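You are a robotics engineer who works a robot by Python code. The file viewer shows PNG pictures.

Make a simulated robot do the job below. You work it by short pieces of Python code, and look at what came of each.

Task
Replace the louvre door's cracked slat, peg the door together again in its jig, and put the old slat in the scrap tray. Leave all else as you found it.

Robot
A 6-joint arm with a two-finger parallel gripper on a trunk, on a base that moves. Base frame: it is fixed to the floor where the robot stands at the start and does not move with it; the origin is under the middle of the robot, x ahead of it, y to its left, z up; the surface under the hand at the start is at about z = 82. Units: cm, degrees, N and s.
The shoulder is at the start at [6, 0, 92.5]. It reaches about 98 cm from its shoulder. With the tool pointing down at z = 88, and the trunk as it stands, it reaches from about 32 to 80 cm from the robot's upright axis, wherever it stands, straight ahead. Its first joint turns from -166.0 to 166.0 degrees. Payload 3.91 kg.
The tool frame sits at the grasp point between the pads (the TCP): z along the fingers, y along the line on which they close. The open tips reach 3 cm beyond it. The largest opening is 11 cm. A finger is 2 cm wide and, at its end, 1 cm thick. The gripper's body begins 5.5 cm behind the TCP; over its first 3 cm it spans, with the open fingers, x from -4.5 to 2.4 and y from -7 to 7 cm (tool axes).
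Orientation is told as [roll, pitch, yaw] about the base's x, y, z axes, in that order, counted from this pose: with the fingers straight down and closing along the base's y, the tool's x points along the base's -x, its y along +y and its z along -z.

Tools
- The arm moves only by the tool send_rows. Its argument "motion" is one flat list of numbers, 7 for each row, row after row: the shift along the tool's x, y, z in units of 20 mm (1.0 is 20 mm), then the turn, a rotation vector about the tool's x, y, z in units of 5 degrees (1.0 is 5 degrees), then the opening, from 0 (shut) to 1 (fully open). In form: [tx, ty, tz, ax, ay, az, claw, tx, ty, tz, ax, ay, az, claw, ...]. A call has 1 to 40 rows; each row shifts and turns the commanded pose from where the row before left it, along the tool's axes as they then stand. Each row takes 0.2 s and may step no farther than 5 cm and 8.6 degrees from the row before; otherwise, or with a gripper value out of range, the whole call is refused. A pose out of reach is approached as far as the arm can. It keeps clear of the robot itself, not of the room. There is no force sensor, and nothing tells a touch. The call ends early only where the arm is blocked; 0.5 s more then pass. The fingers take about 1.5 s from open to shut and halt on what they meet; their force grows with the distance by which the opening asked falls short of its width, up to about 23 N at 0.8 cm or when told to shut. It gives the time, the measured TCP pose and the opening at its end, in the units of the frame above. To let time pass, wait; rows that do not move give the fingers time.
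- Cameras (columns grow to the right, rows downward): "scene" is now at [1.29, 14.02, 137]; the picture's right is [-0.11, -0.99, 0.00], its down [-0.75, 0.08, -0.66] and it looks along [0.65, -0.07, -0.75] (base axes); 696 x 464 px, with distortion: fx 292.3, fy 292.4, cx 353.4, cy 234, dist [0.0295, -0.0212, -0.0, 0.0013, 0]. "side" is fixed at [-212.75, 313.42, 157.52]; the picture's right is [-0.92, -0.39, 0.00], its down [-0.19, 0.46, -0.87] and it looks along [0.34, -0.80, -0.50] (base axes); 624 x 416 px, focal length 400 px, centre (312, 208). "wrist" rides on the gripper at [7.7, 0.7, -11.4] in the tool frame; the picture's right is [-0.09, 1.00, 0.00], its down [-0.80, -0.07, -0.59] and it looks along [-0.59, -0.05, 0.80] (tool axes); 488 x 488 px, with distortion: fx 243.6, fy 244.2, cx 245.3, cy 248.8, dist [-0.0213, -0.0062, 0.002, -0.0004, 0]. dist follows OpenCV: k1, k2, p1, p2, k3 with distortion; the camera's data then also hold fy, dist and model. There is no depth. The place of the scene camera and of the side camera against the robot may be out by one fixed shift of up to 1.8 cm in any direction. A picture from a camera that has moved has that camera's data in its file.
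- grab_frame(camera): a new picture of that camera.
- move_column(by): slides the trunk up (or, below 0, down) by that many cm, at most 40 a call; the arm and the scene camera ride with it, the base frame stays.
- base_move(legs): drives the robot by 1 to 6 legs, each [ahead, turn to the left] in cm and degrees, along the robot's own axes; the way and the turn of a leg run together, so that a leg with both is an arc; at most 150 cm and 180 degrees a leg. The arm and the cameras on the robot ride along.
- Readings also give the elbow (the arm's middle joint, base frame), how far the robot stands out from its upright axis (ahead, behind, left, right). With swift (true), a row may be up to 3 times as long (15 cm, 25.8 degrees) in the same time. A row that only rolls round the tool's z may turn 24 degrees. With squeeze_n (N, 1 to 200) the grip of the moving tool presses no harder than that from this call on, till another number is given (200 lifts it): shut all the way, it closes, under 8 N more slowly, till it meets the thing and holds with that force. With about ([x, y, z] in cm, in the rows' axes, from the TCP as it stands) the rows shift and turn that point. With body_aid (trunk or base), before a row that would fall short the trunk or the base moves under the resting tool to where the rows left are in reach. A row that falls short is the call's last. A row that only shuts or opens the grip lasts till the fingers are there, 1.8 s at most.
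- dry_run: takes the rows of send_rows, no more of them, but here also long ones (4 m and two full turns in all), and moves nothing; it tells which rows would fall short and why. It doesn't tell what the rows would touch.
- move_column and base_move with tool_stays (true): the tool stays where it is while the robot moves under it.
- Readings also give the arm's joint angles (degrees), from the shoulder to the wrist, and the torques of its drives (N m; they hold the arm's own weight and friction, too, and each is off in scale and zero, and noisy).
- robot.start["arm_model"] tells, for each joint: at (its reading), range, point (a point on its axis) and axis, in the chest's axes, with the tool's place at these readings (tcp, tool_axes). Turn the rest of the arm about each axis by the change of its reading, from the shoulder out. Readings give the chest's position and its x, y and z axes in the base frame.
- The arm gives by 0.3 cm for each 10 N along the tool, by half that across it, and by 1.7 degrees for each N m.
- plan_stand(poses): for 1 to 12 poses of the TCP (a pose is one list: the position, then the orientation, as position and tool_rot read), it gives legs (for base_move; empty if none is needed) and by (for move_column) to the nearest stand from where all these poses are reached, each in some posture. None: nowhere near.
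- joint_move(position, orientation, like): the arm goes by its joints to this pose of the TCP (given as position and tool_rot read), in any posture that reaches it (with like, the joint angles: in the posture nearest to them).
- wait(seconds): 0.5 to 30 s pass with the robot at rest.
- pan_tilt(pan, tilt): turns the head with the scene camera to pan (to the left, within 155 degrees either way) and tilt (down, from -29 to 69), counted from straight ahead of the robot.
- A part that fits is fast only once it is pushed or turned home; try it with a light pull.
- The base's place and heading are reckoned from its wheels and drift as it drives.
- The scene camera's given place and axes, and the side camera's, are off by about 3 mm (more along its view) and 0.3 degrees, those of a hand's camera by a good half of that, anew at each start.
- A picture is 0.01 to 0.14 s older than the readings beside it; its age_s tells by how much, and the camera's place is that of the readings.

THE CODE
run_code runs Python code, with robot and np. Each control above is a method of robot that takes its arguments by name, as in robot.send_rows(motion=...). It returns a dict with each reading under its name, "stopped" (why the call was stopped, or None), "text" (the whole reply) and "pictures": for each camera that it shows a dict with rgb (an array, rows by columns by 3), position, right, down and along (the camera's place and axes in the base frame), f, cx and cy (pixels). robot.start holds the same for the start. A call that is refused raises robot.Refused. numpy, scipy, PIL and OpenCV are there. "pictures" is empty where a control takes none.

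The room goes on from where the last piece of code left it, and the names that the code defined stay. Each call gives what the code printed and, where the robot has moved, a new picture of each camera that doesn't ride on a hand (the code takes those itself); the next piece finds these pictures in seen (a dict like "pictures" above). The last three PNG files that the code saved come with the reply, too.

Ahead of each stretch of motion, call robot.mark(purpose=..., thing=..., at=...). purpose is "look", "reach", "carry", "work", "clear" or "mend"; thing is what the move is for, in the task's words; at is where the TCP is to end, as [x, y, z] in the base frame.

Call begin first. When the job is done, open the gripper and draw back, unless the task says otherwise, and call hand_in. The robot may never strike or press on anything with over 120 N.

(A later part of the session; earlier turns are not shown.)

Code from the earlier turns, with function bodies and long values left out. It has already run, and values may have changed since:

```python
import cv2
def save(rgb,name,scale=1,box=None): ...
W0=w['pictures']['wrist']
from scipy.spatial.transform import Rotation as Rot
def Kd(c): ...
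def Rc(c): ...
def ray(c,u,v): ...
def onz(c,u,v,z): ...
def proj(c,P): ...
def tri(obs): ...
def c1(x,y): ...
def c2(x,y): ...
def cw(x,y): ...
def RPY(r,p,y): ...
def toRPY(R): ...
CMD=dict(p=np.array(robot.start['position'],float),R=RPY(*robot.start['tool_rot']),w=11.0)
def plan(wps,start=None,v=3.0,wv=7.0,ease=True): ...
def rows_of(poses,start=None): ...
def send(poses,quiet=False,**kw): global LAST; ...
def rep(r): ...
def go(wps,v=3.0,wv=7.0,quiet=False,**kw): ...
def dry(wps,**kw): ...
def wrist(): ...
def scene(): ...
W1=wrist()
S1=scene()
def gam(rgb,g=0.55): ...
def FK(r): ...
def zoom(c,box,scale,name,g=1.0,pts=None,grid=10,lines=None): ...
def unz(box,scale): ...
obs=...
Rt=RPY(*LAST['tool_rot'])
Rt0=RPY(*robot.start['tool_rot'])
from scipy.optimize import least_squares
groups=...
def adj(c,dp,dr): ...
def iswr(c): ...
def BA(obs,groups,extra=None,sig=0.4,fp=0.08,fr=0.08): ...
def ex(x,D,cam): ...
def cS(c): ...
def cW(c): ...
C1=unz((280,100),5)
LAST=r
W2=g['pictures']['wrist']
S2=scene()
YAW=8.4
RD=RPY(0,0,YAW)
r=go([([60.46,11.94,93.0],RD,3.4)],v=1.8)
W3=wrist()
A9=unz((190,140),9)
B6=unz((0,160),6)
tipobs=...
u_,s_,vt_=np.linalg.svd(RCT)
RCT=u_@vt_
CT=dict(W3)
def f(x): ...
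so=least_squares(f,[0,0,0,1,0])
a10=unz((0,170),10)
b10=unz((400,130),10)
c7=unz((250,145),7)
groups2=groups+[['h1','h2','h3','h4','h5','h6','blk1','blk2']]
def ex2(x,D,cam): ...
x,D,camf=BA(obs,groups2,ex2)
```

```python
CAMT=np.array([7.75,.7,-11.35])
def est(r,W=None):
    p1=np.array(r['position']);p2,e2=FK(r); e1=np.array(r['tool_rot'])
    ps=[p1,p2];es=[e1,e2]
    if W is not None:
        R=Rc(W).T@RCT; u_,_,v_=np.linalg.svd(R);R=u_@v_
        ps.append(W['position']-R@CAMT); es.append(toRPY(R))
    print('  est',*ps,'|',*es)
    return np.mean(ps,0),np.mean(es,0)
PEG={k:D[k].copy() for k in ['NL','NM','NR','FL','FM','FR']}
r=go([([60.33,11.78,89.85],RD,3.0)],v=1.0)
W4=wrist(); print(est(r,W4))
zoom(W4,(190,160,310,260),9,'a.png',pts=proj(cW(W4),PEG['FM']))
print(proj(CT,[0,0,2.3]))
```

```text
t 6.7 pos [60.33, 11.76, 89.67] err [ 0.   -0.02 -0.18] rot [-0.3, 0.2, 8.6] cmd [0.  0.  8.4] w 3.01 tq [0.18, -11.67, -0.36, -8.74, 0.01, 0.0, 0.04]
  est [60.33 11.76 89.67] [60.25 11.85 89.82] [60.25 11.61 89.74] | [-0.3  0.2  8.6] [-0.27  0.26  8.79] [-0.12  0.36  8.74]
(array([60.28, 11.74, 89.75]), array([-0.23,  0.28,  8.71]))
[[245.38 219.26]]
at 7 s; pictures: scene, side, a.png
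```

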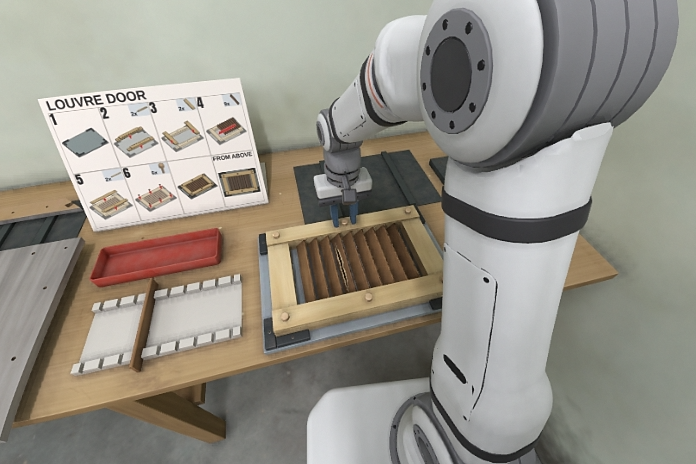

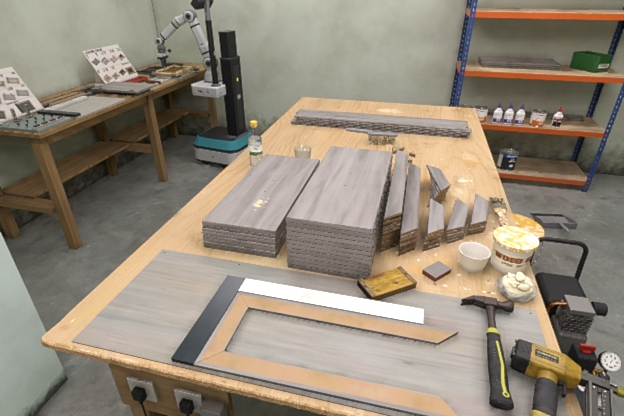

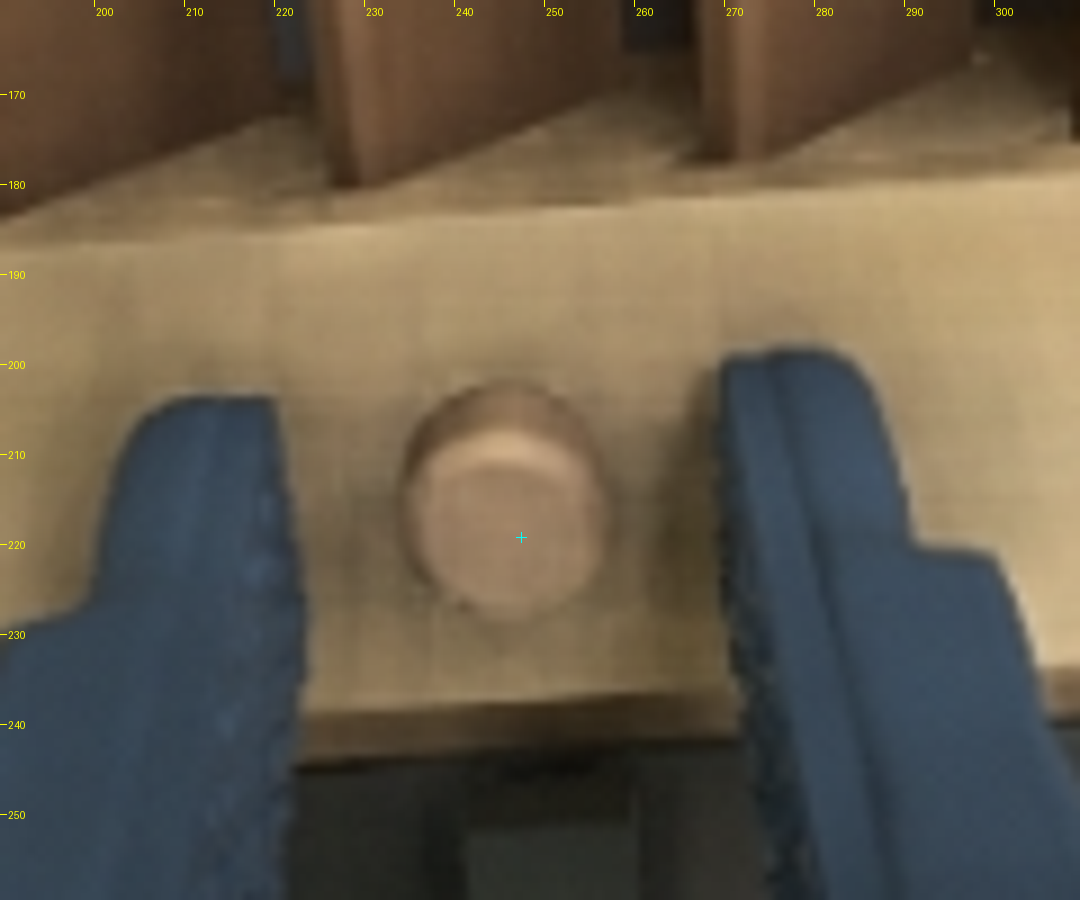

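```python
robot.mark(purpose='work',thing='far middle peg',at=[60.33,11.78,93.8])
p=np.array([60.33,11.78,89.73])
r=send([(p,RD,2.4),(p,RD,0.0)])
W5=wrist(); est(r,W5)
r=go([(p+[0,0,1.0],RD,0,0.35),(p+[0,0,4.1],RD,0,1.1)])
W6=wrist(); est(r,W6)
zoom(W5,(190,160,310,260),9,'a.png')
zoom(W6,(190,150,310,250),9,'b.png')
```

```text
t 7.5 pos [60.34, 11.74, 89.64] err [ 0.01 -0.04 -0.09] rot [-0.3, 0.0, 8.3] cmd [0.  0.  8.4] w 1.39 tq [0.43, -11.44, -0.19, -8.81, -0.08, -0.11, 0.04]
  est [60.34 11.74 89.64] [60.3  11.83 89.71] [60.3  11.7  89.55] | [-0.3  0.   8.3] [-0.31 -0.05  8.45] [-0.3   0.1   8.28]
t 9.2 pos [60.44, 11.83, 93.77] err [ 0.11  0.05 -0.06] rot [-0.3, 0.0, 8.3] cmd [0.  0.  8.4] w 1.39 tq [0.15, -12.19, -0.04, -11.62, -0.09, -0.08, 0.06]
  est [60.44 11.83 93.77] [60.36 11.83 93.82] [60.42 11.73 93.75] | [-0.3  0.   8.3] [-0.34  0.05  8.42] [-0.17  0.08  8.32]
at 9 s; pictures: scene, side, a.png, b.png
```

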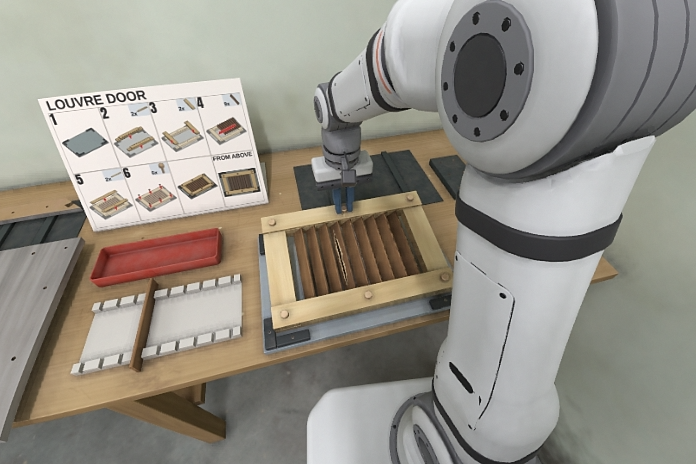

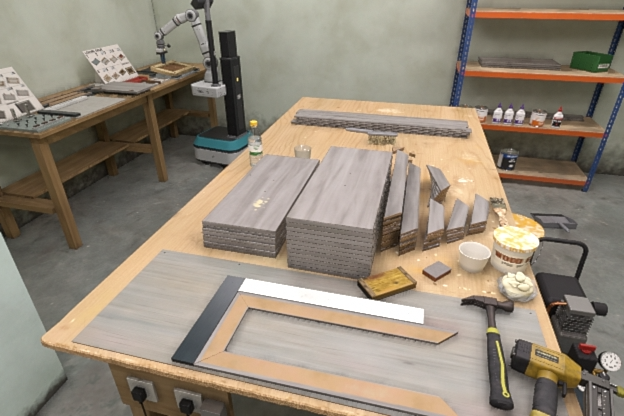

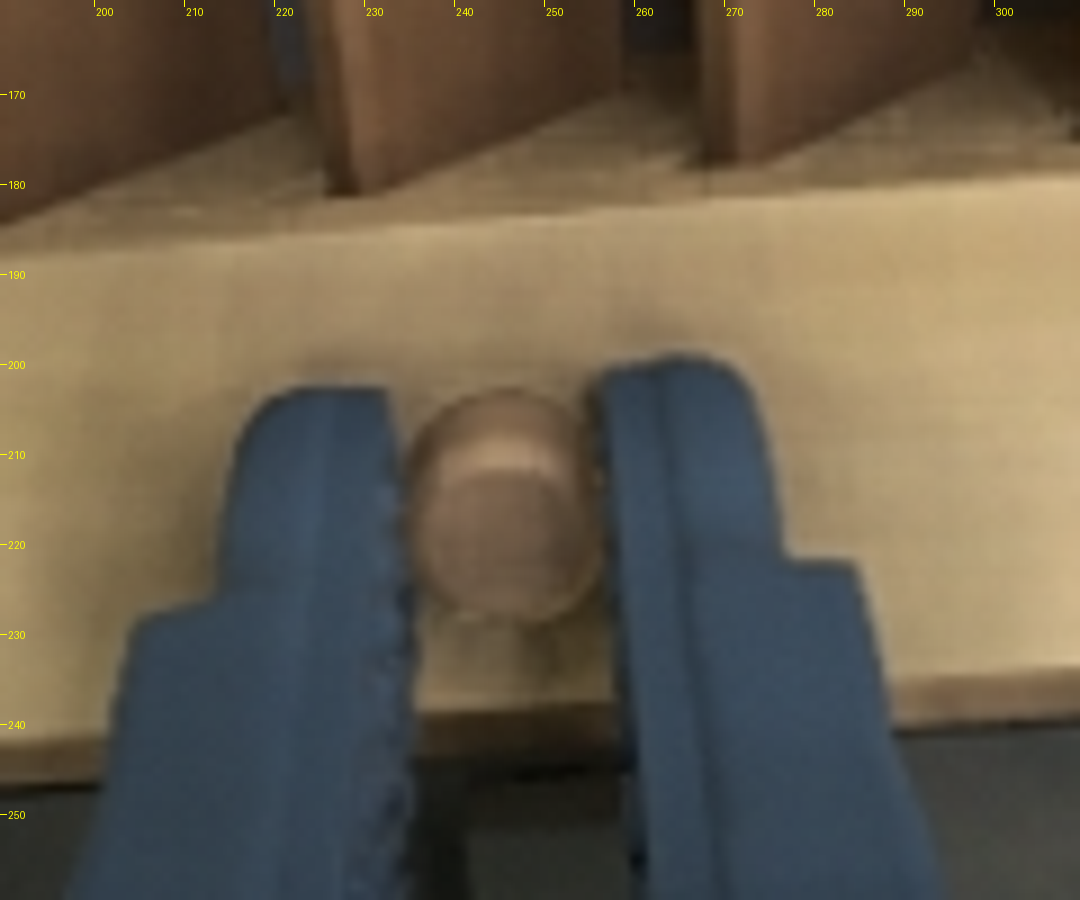

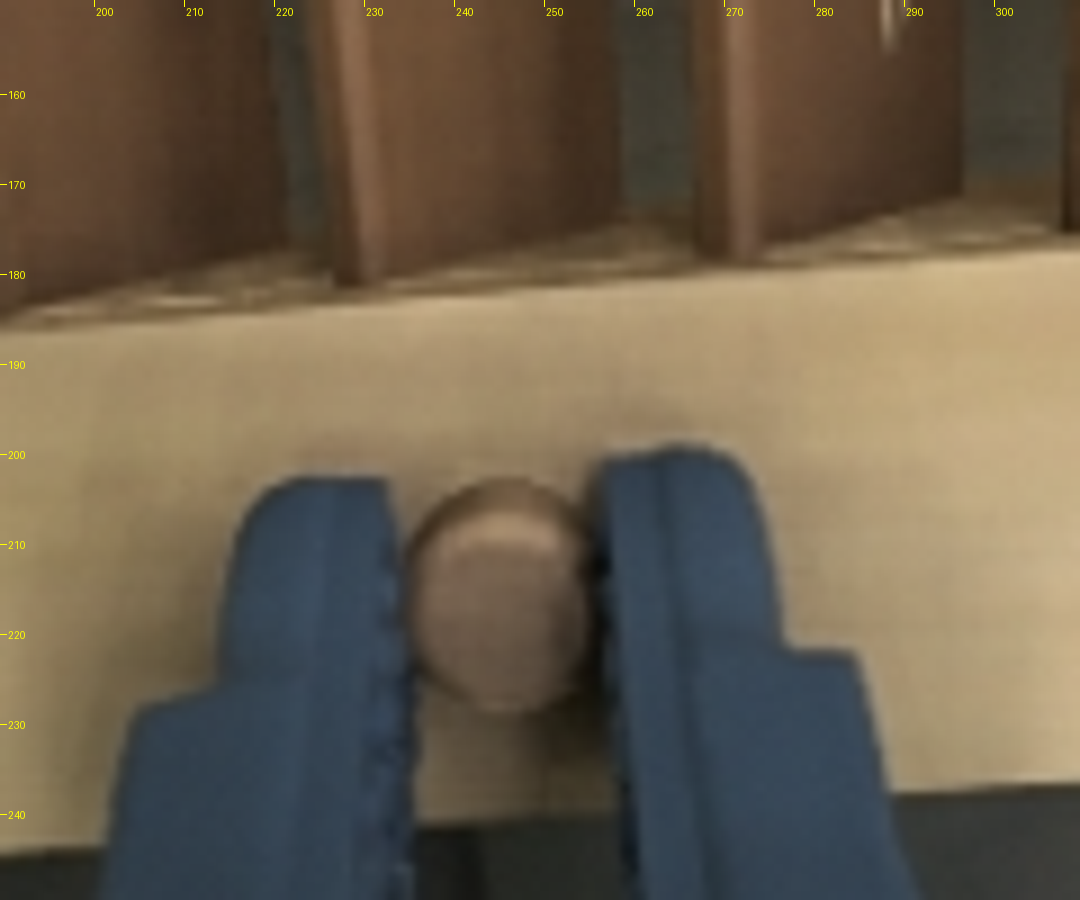

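```python
S6=seen['scene']
robot.mark(purpose='mend',thing='louvre door',at=[60.33,11.78,89.73])
r=go([(p+[0,0,1.2],RD,0,0.8),(p,RD,0,0.3)])
W7=wrist(); est(r,W7); S7=scene()
zoom(W7,(190,160,310,260),9,'a.png')
zoom(S7,(125,140,270,225),10,'b.png',grid=0)
im=np.vstack([S6['rgb'][185:360,250:470],S7['rgb'][185:360,250:470]]);save(im,'c.png',4)
for k in ['NM']: print(np.abs(S7['rgb'][270:350,262:420].astype(float)-S2['rgb'][270:350,262:420]).mean())
```

```text
t 11.0 pos [60.32, 11.74, 90.49] err [-0.01 -0.04  0.76] rot [-0.3, -0.3, 8.4] cmd [0.  0.  8.4] w 1.37 tq [-0.21, -5.89, -0.19, -2.78, 0.36, 0.1, 0.06]
  est [60.32 11.74 90.49] [60.4  11.85 90.56] [60.35 11.7  90.55] | [-0.3 -0.3  8.4] [-0.26 -0.44  8.45] [-0.14 -0.34  8.46]
7.244013713080169
at 11 s; pictures: scene, side, a.png, b.png, c.png
```

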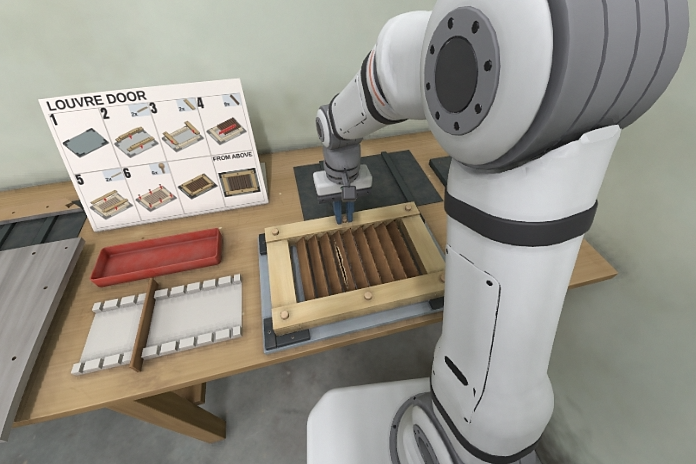

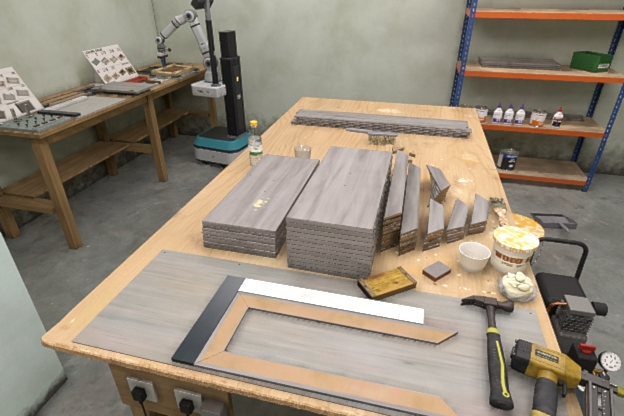

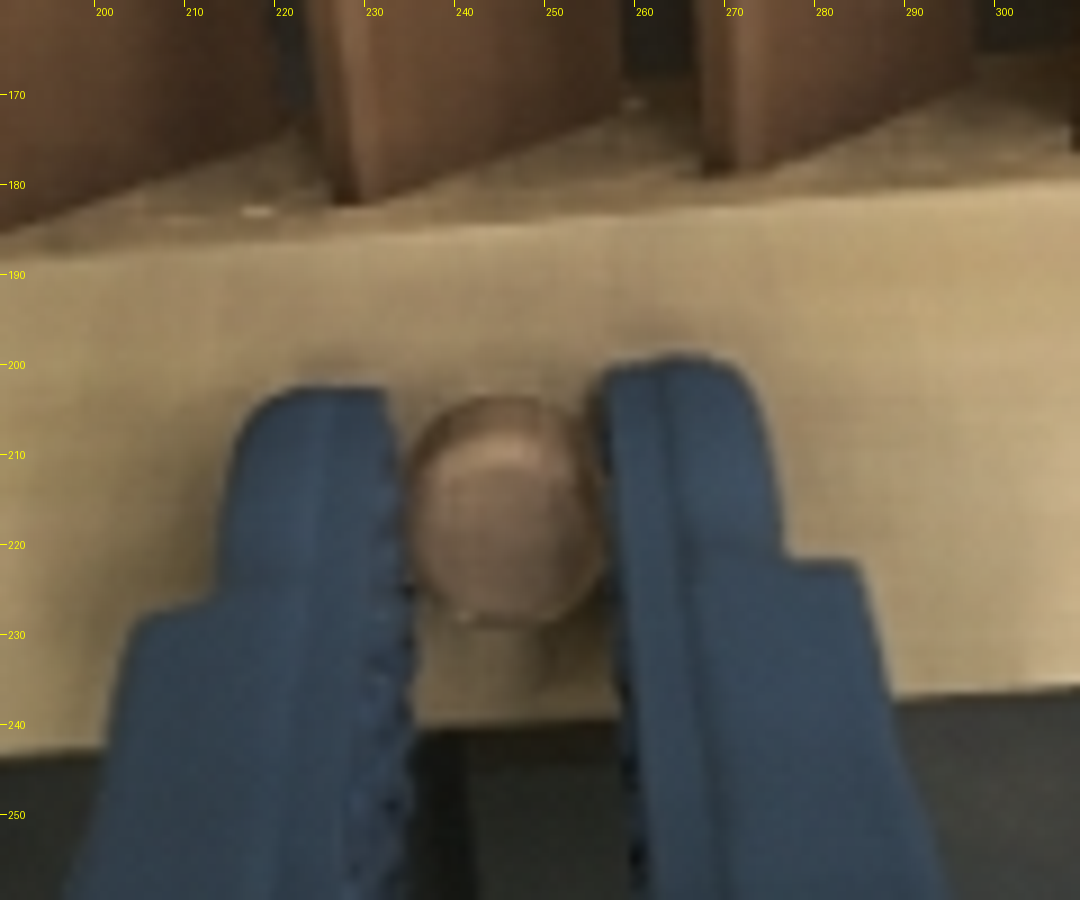

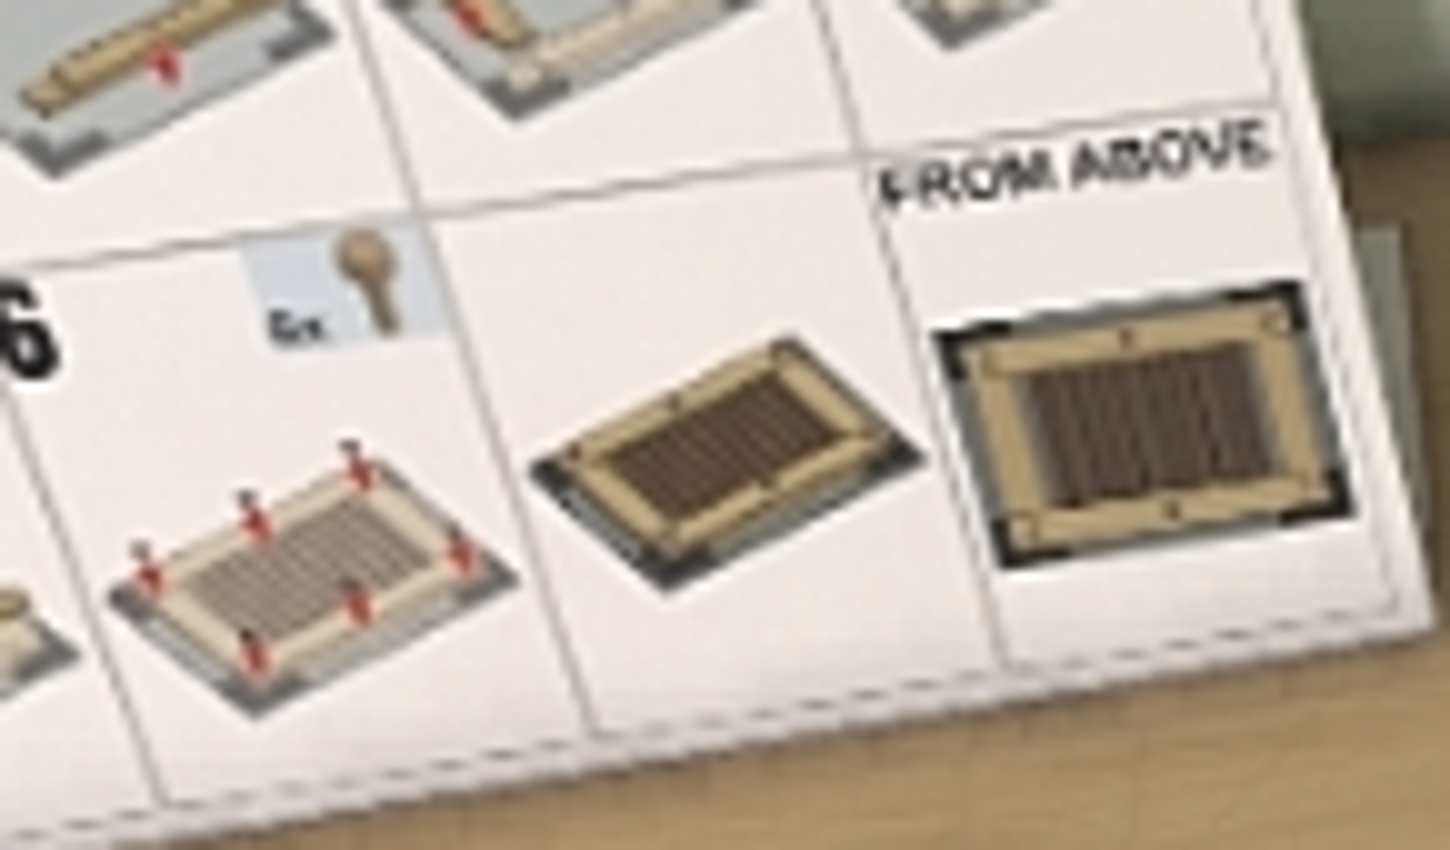

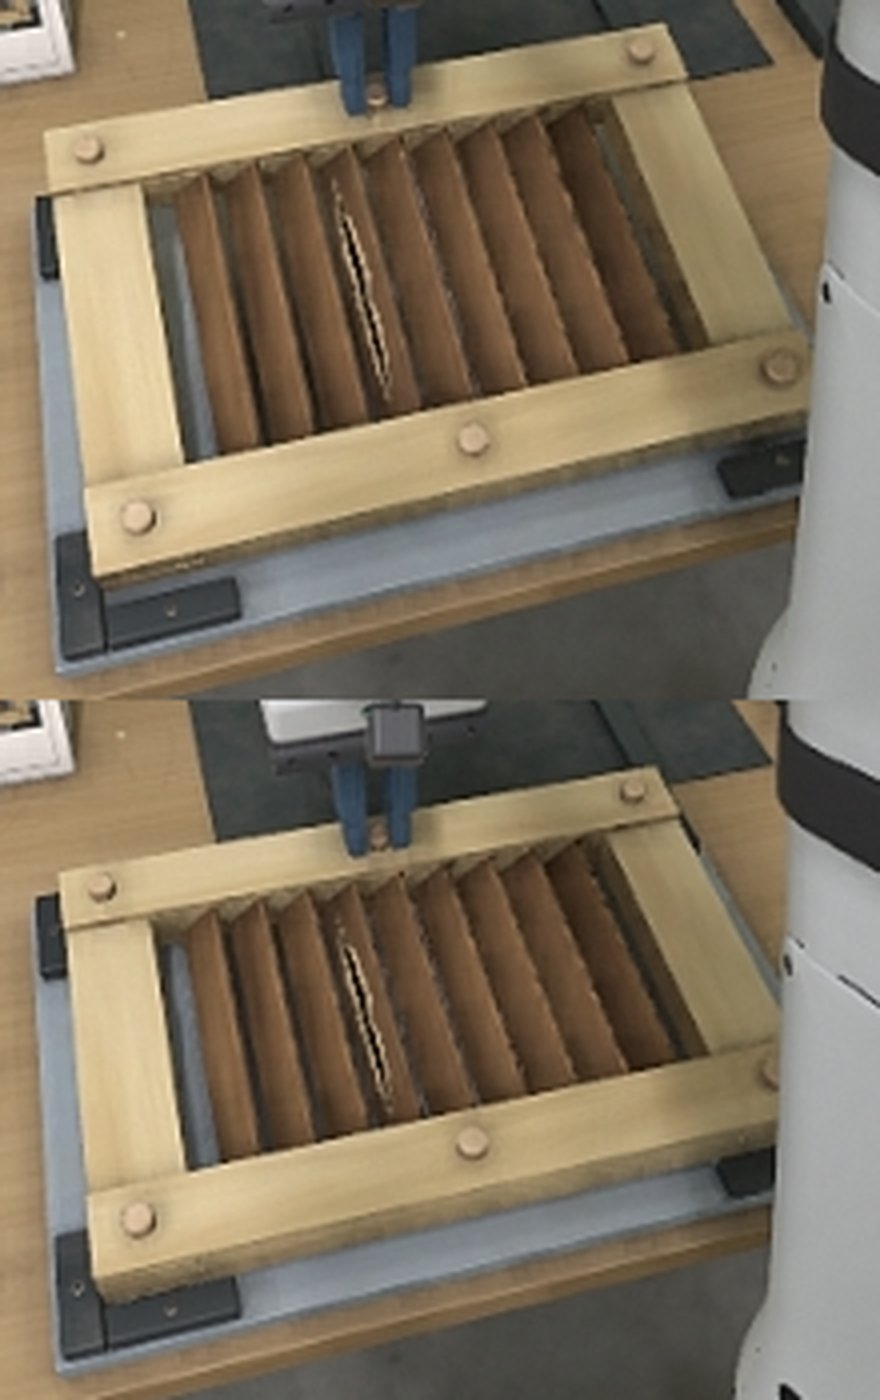

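```python
def gray(c): return cv2.cvtColor(np.asarray(c['rgb']).astype(np.uint8),cv2.COLOR_RGB2GRAY).astype(np.float32)
def shift(c0,c1,u,v,h=7,s=6):
    g0,g1=gray(c0),gray(c1);u=int(round(u));v=int(round(v));k=8
    T=cv2.resize(g0[v-h:v+h+1,u-h:u+h+1],None,fx=k,fy=k,interpolation=cv2.INTER_CUBIC)
    I=cv2.resize(g1[v-h-s:v+h+s+1,u-h-s:u+h+s+1],None,fx=k,fy=k,interpolation=cv2.INTER_CUBIC)
    m=cv2.matchTemplate(I,T,cv2.TM_CCOEFF_NORMED);_,mx,_,loc=cv2.minMaxLoc(m)
    return np.array(loc)/k-s,round(mx,2)
S2c=cS(S2)
for k,dz in (('NL',.07),('NM',.07),('FL',.85),('FR',.85),('screwL',0)):
    uv=proj(S2c,D[k])[0]; d,m=shift(S2,S7,*uv)
    print(k,uv,d,m,onz(S2c,*(uv+d),D[k][2]+dz)-D[k])
```

```text
NL [284.01 316.03] [-0.38 -1.62] 0.94 [0.29 0.07 0.07]
NM [367.72 296.39] [-0.5  -1.38] 0.92 [0.26 0.06 0.07]
FL [275.34 234.12] [-1.  -3.5] 0.93 [0.31 0.07 0.85]
FR [407.29 209.63] [ 0.38 -3.5 ] 0.95 [ 0.33 -0.05  0.85]
screwL [292.27 336.88] [-0.12 -0.25] 0.91 [0.05 0.02 0.  ]
at 11 s; pictures: none, as the robot has not moved
```

```python
ex_=Rot.from_euler('z',YAW,degrees=True).as_matrix()[:,0]; ey_=Rot.from_euler('z',YAW,degrees=True).as_matrix()[:,1]; ez_=np.array([0,0,1.])
robot.mark(purpose='mend',thing='louvre door',at=[60.33,11.78,89.73])
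r=go([(p+0.8*ez_,RD,0,0.8),(p+1.1*ez_-0.15*ex_,RD,0,0.35),(p+1.0*ez_-0.38*ex_,RD,0,0.3),(p+0.5*ez_-0.3*ex_,RD,0,0.25),(p-0.08*ex_,RD,0,0.28)])
W8=wrist(); est(r,W8); S8=scene()
for k,dz in (('NL',.0),('NM',.0),('FL',0),('FR',0),('screwL',0)):
    uv=proj(S2c,D[k])[0]; d,m=shift(S2,S8,*uv)
    print(k,uv,d,m,onz(S2c,*(uv+d),D[k][2]+dz)-D[k])
zoom(W8,(190,160,310,260),9,'a.png')
```

```text
t 13.0 pos [60.31, 11.77, 89.75] err [0.06 0.   0.02] rot [-0.1, 0.2, 8.4] cmd [0.  0.  8.4] w 1.37 tq [0.57, -12.47, -0.17, -10.76, 0.0, -0.22, 0.03]
  est [60.31 11.77 89.75] [60.19 11.78 89.93] [60.27 11.66 89.74] | [-0.1  0.2  8.4] [-0.09  0.08  8.46] [0.03 0.18 8.42]
NL [284.01 316.03] [-0.12  0.25] 0.97 [-0.05  0.02  0.  ]
NM [367.72 296.39] [0.12 0.25] 0.94 [-0.05 -0.02  0.  ]
FL [275.34 234.12] [-0.12 -0.25] 0.98 [0.08 0.03 0.  ]
FR [407.29 209.63] [ 0.38 -0.25] 0.97 [ 0.08 -0.11  0.  ]
screwL [292.27 336.88] [0.25 0.12] 0.98 [-0.03 -0.04  0.  ]
at 13 s; pictures: scene, side, a.png
```

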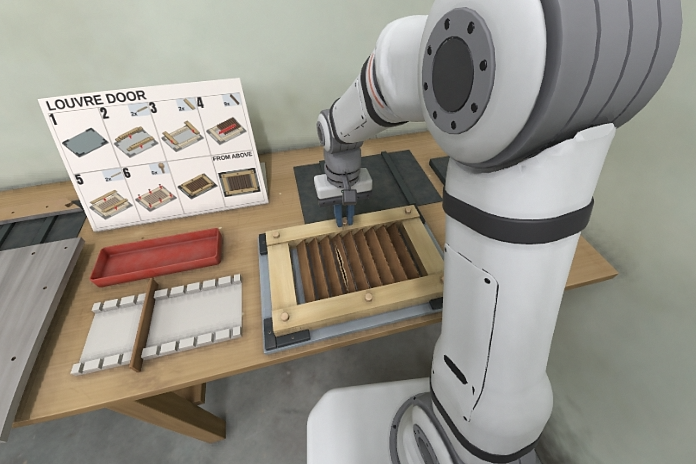

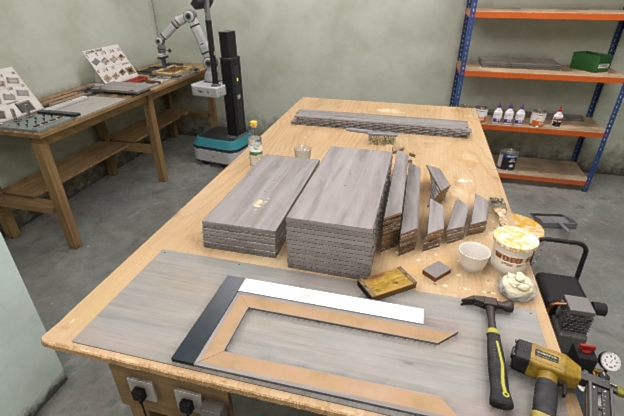

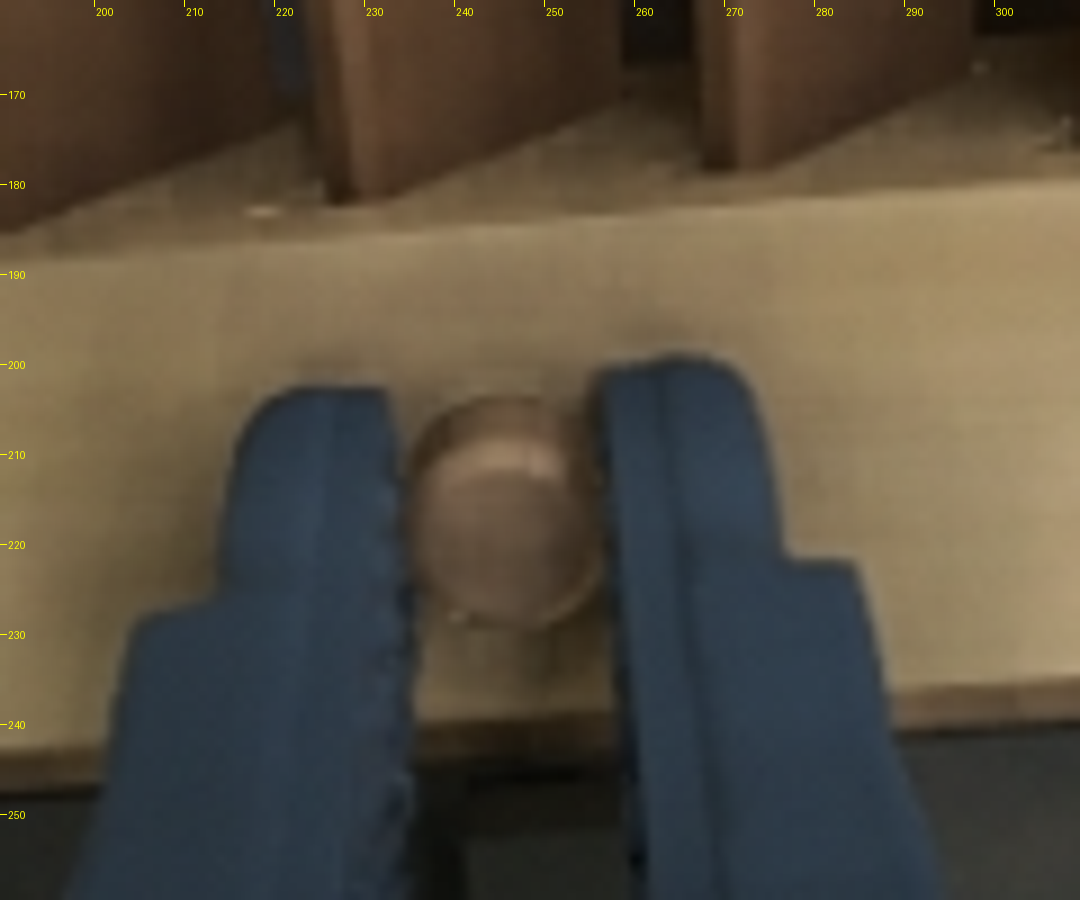

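```python
robot.mark(purpose='work',thing='far middle peg',at=[60.3,11.78,90.15])
p1=p-0.05*ex_
r=go([(p1+0.1*ez_,RPY(0,0,YAW+28),0,0.3),(p1+0.42*ez_,RD,0,0.3)])
W9=wrist(); est(r,W9); S9=scene()
def doorshift(S):
    for k in ('NL','NM','FL','FR'):
        uv=proj(S2c,D[k])[0]; d,m=shift(S2,S,*uv)
        print(k,d,m,end=' | ')
    print()
doorshift(S9)
zoom(W9,(190,160,310,260),9,'a.png')
```

```text
t 15.0 pos [60.33, 11.69, 90.08] err [ 0.05 -0.08 -0.07] rot [-0.5, -0.1, 8.4] cmd [0.  0.  8.4] w 1.37 tq [-0.11, -13.3, 0.04, -11.15, -0.08, -0.23, 0.04]
  est [60.33 11.69 90.08] [60.24 11.76 90.2 ] [60.33 11.62 90.05] | [-0.5 -0.1  8.4] [-0.39 -0.06  8.61] [-0.31  0.01  8.53]
NL [-0.12  0.25] 0.97 | NM [0.12 0.25] 0.95 | FL [-0.25 -0.88] 0.95 | FR [ 0.38 -1.  ] 0.96 |
at 15 s; pictures: scene, side, a.png
```

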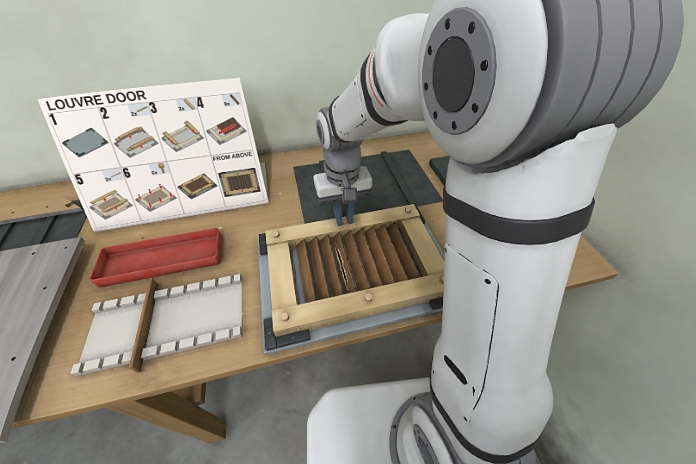

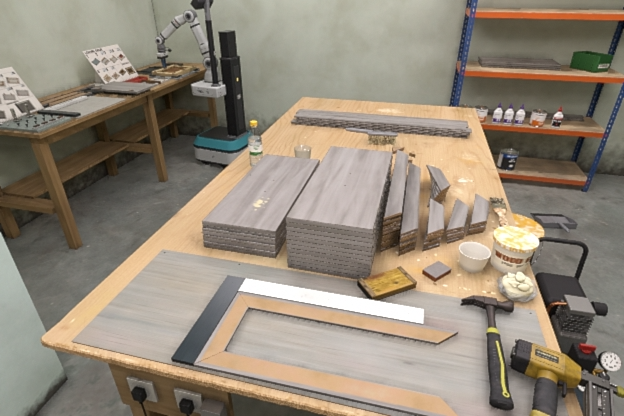

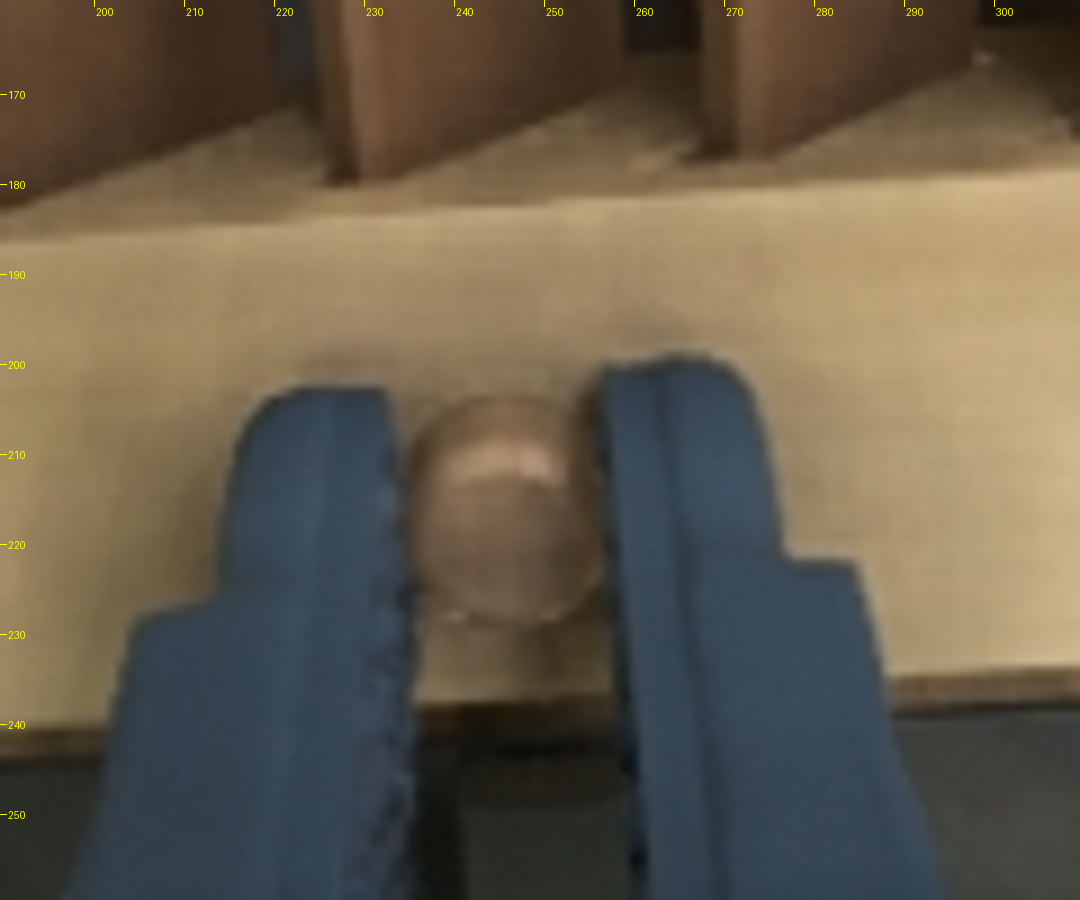

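```python
def flow(Wa,Wb,mask=None):
    ga,gb=gray(Wa).astype(np.uint8),gray(Wb).astype(np.uint8)
    for n,(u,v) in dict(FR=(22,236),rail=(48,197),rail2=(455,163),s2=(150,185),s5=(229,178),s6=(270,175),s8=(355,170),crack=(292,60),crack2=(290,140)).items():
        try: print(n,*shift(Wa,Wb,u,v,h=9,s=6),end=' | ')
        except Exception as e: print(n,'x',end=' | ')
    print()
flow(W5,W8);flow(W5,W9);flow(W5,W7)
save(np.vstack([W5['rgb'][120:290],W8['rgb'][120:290],W9['rgb'][120:290]]),'a.png',3)
save(np.hstack([S8['rgb'][205:240,325:365],S9['rgb'][205:240,325:365]]),'b.png',16)
```

```text
FR [-1.38  1.12] 0.99 | rail [-0.75  0.62] 0.99 | rail2 [-0.5   0.88] 0.99 | s2 [-0.25  0.88] 0.99 | s5 [0.   0.88] 0.99 | s6 [0.   0.75] 0.99 | s8 [-0.25  0.88] 1.0 | crack [-0.12  1.62] 0.99 | crack2 [-0.12  1.62] 0.97 | 
FR [-1.38 -3.5 ] 0.99 | rail [-0.12 -3.62] 0.98 | rail2 [-1.62  1.5 ] 0.99 | s2 [ 0.38 -2.12] 0.99 | s5 [ 0.38 -1.25] 0.99 | s6 [ 0.25 -0.75] 0.99 | s8 [-0.5   0.12] 0.99 | crack [ 1.38 -0.25] 0.97 | crack2 [ 0.25 -1.62] 0.93 | 
FR [-0.75  0.  ] 0.99 | rail [0.62 0.  ] 0.98 | rail2 [-1.12  1.62] 0.99 | s2 [0.62 0.5 ] 0.99 | s5 [0.25 0.88] 0.99 | s6 [-0.12  0.88] 0.99 | s8 [-0.88  1.25] 0.99 | crack [-0.88  4.  ] 0.99 | crack2 [-0.5   2.25] 0.9 |
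at 15 s; pictures: a.png, b.png
```

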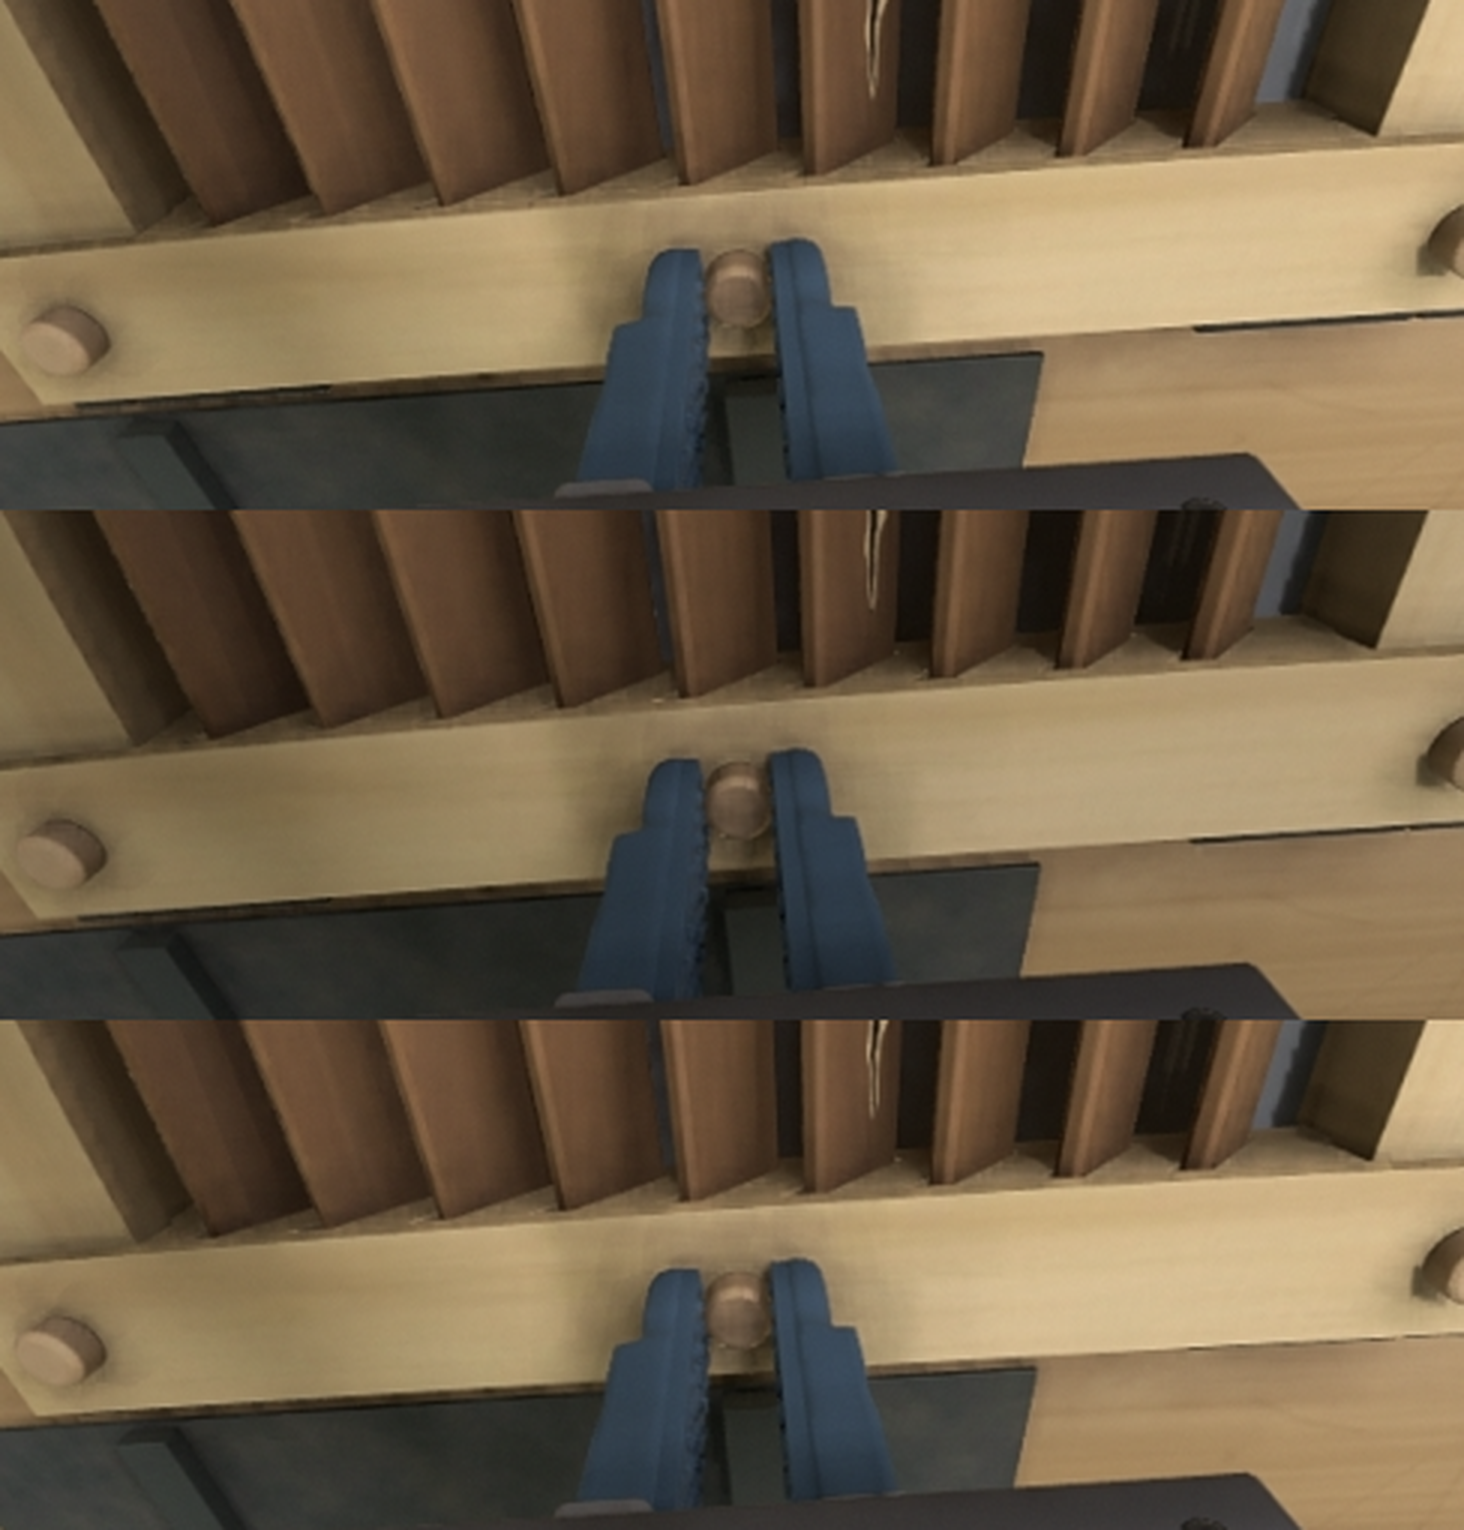

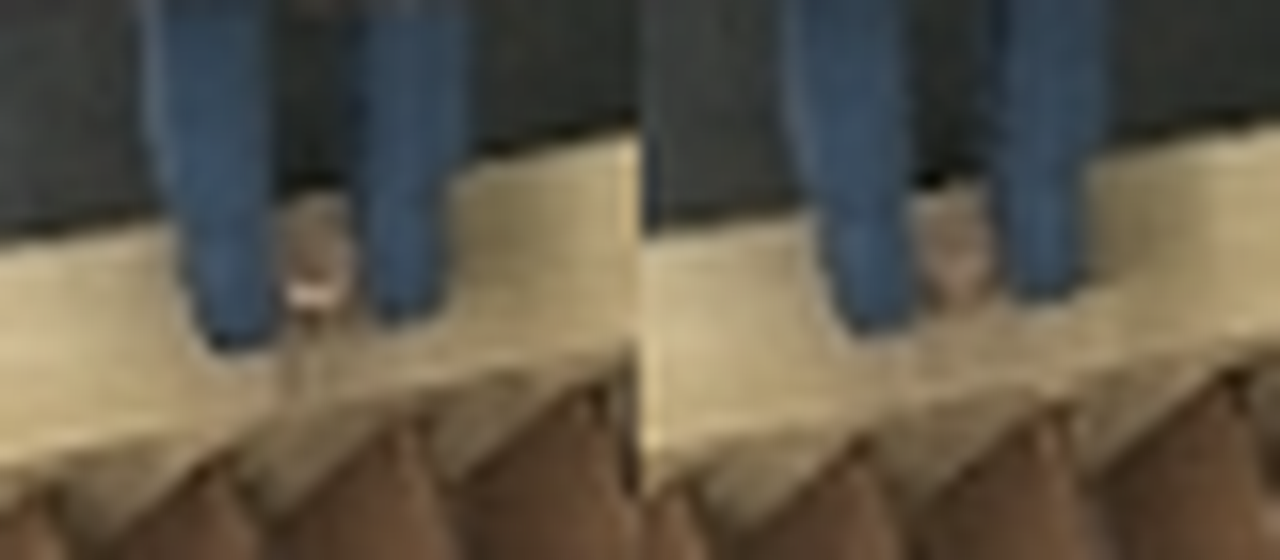

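```python
def rock(pc,yaw,pitch,piv,rise=0.0):
    """pose that keeps tool point piv where it is for the upright pose pc"""
    Ra=RPY(0,0,yaw);Rb=RPY(0,pitch,yaw)
    return pc+Ra@piv-Rb@piv+rise*ez_,Rb
robot.mark(purpose='work',thing='far middle peg',at=[60.3,11.78,89.7])
pc=p1-0.05*ez_; piv=np.array([0,0,2.7])
poses=[(pc+0.2*ez_,RD,0),(pc,RD,0)]
for a in (4,9,14,19,23,26): poses.append((*rock(pc,YAW,a,piv,0.1*max(0,a-12)/14),0))
r=send(poses)
W10=wrist(); est(r,W10); S10=scene(); doorshift(S10)
zoom(W10,(190,160,310,260),9,'a.png')
save(S10['rgb'][195:245,315:375],'b.png',14)
```

```text
t 16.9 pos [61.45, 11.86, 89.69] err [-0.   -0.09  0.18] rot [-0.1, 25.6, 8.5] cmd [-0.  26.   8.4] w 1.37 tq [-0.4, -15.7, -0.21, -7.97, 0.13, 0.6, 0.09]
  est [61.45 11.86 89.69] [61.42 11.94 89.82] [61.54 11.66 89.58] | [-0.1 25.6  8.5] [-0.06 25.49  8.56] [-0.03 25.7   8.49]
NL [-0.12  0.38] 0.97 | NM [0.25 0.5 ] 0.93 | FL [0.25 0.25] 0.96 | FR [-6.    1.38] 0.61 |
at 17 s; pictures: scene, side, a.png, b.png
```

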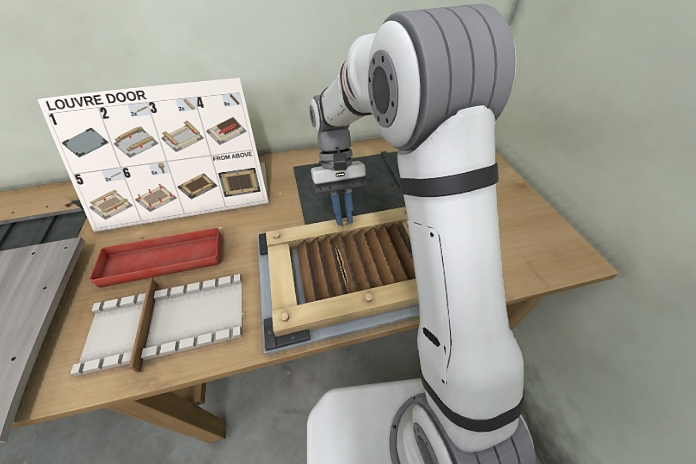

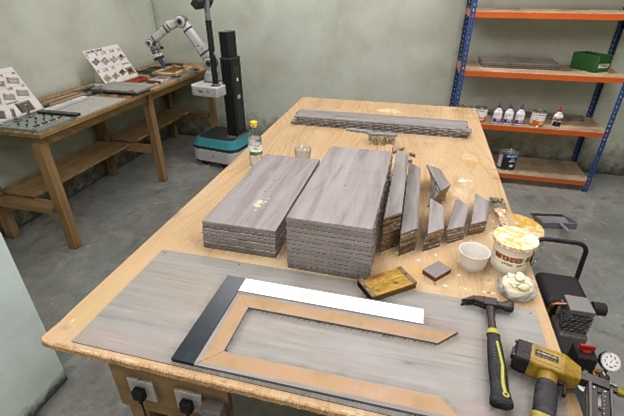

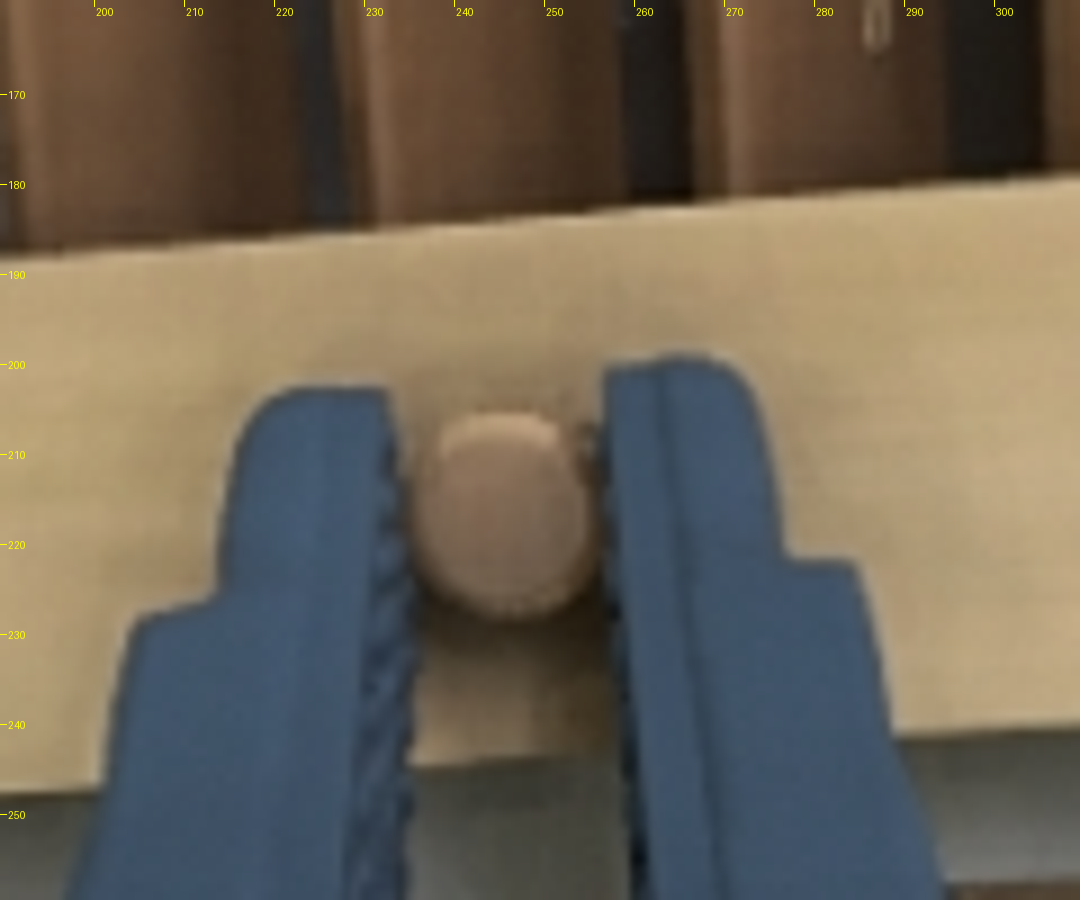

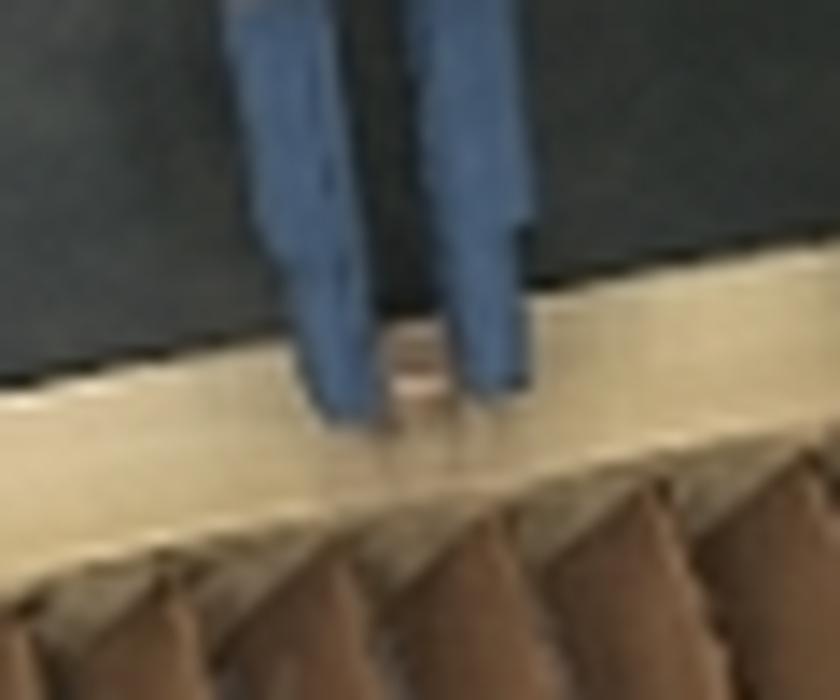

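```python
robot.mark(purpose='work',thing='far middle peg',at=[60.3,11.78,90.5])
poses=[]
for a,h in ((23,.3),(17,.45),(11,.6),(5,.72),(0,.85)): poses.append((*rock(pc,YAW,a,piv,h),0))
r=send(poses)
W11=wrist(); est(r,W11); S11=scene(); doorshift(S11)
zoom(W11,(190,160,310,260),9,'a.png')
save(S11['rgb'][195:245,315:375],'b.png',14)
flow(W5,W11)
```

```text
t 18.3 pos [60.23, 11.81, 90.62] err [-0.05  0.04  0.09] rot [-0.1, 0.0, 8.6] cmd [0.  0.  8.4] w 1.37 tq [-0.74, -13.31, -0.45, -11.32, 0.35, -0.35, 0.08]
  est [60.23 11.81 90.62] [60.27 11.79 90.74] [60.4  11.67 90.54] | [-0.1  0.   8.6] [-0.08 -0.02  8.46] [0.   0.2  8.43]
NL [-0.12  0.25] 0.97 | NM [0.25 0.25] 0.93 | FL [-0.62 -1.5 ] 0.94 | FR [ 0.38 -1.75] 0.95 | 
FR [ 1.88 -3.75] 0.98 | rail [ 3.12 -3.38] 0.98 | rail2 [-5.12 -2.38] 0.99 | s2 [ 1.88 -2.88] 0.99 | s5 [ 0.25 -2.62] 0.98 | s6 [-0.5  -2.62] 0.99 | s8 [-2.5  -2.62] 0.99 | crack [-1.38 -0.62] 0.96 | crack2 [-1.12 -2.  ] 0.97 |
at 18 s; pictures: scene, side, a.png, b.png
```

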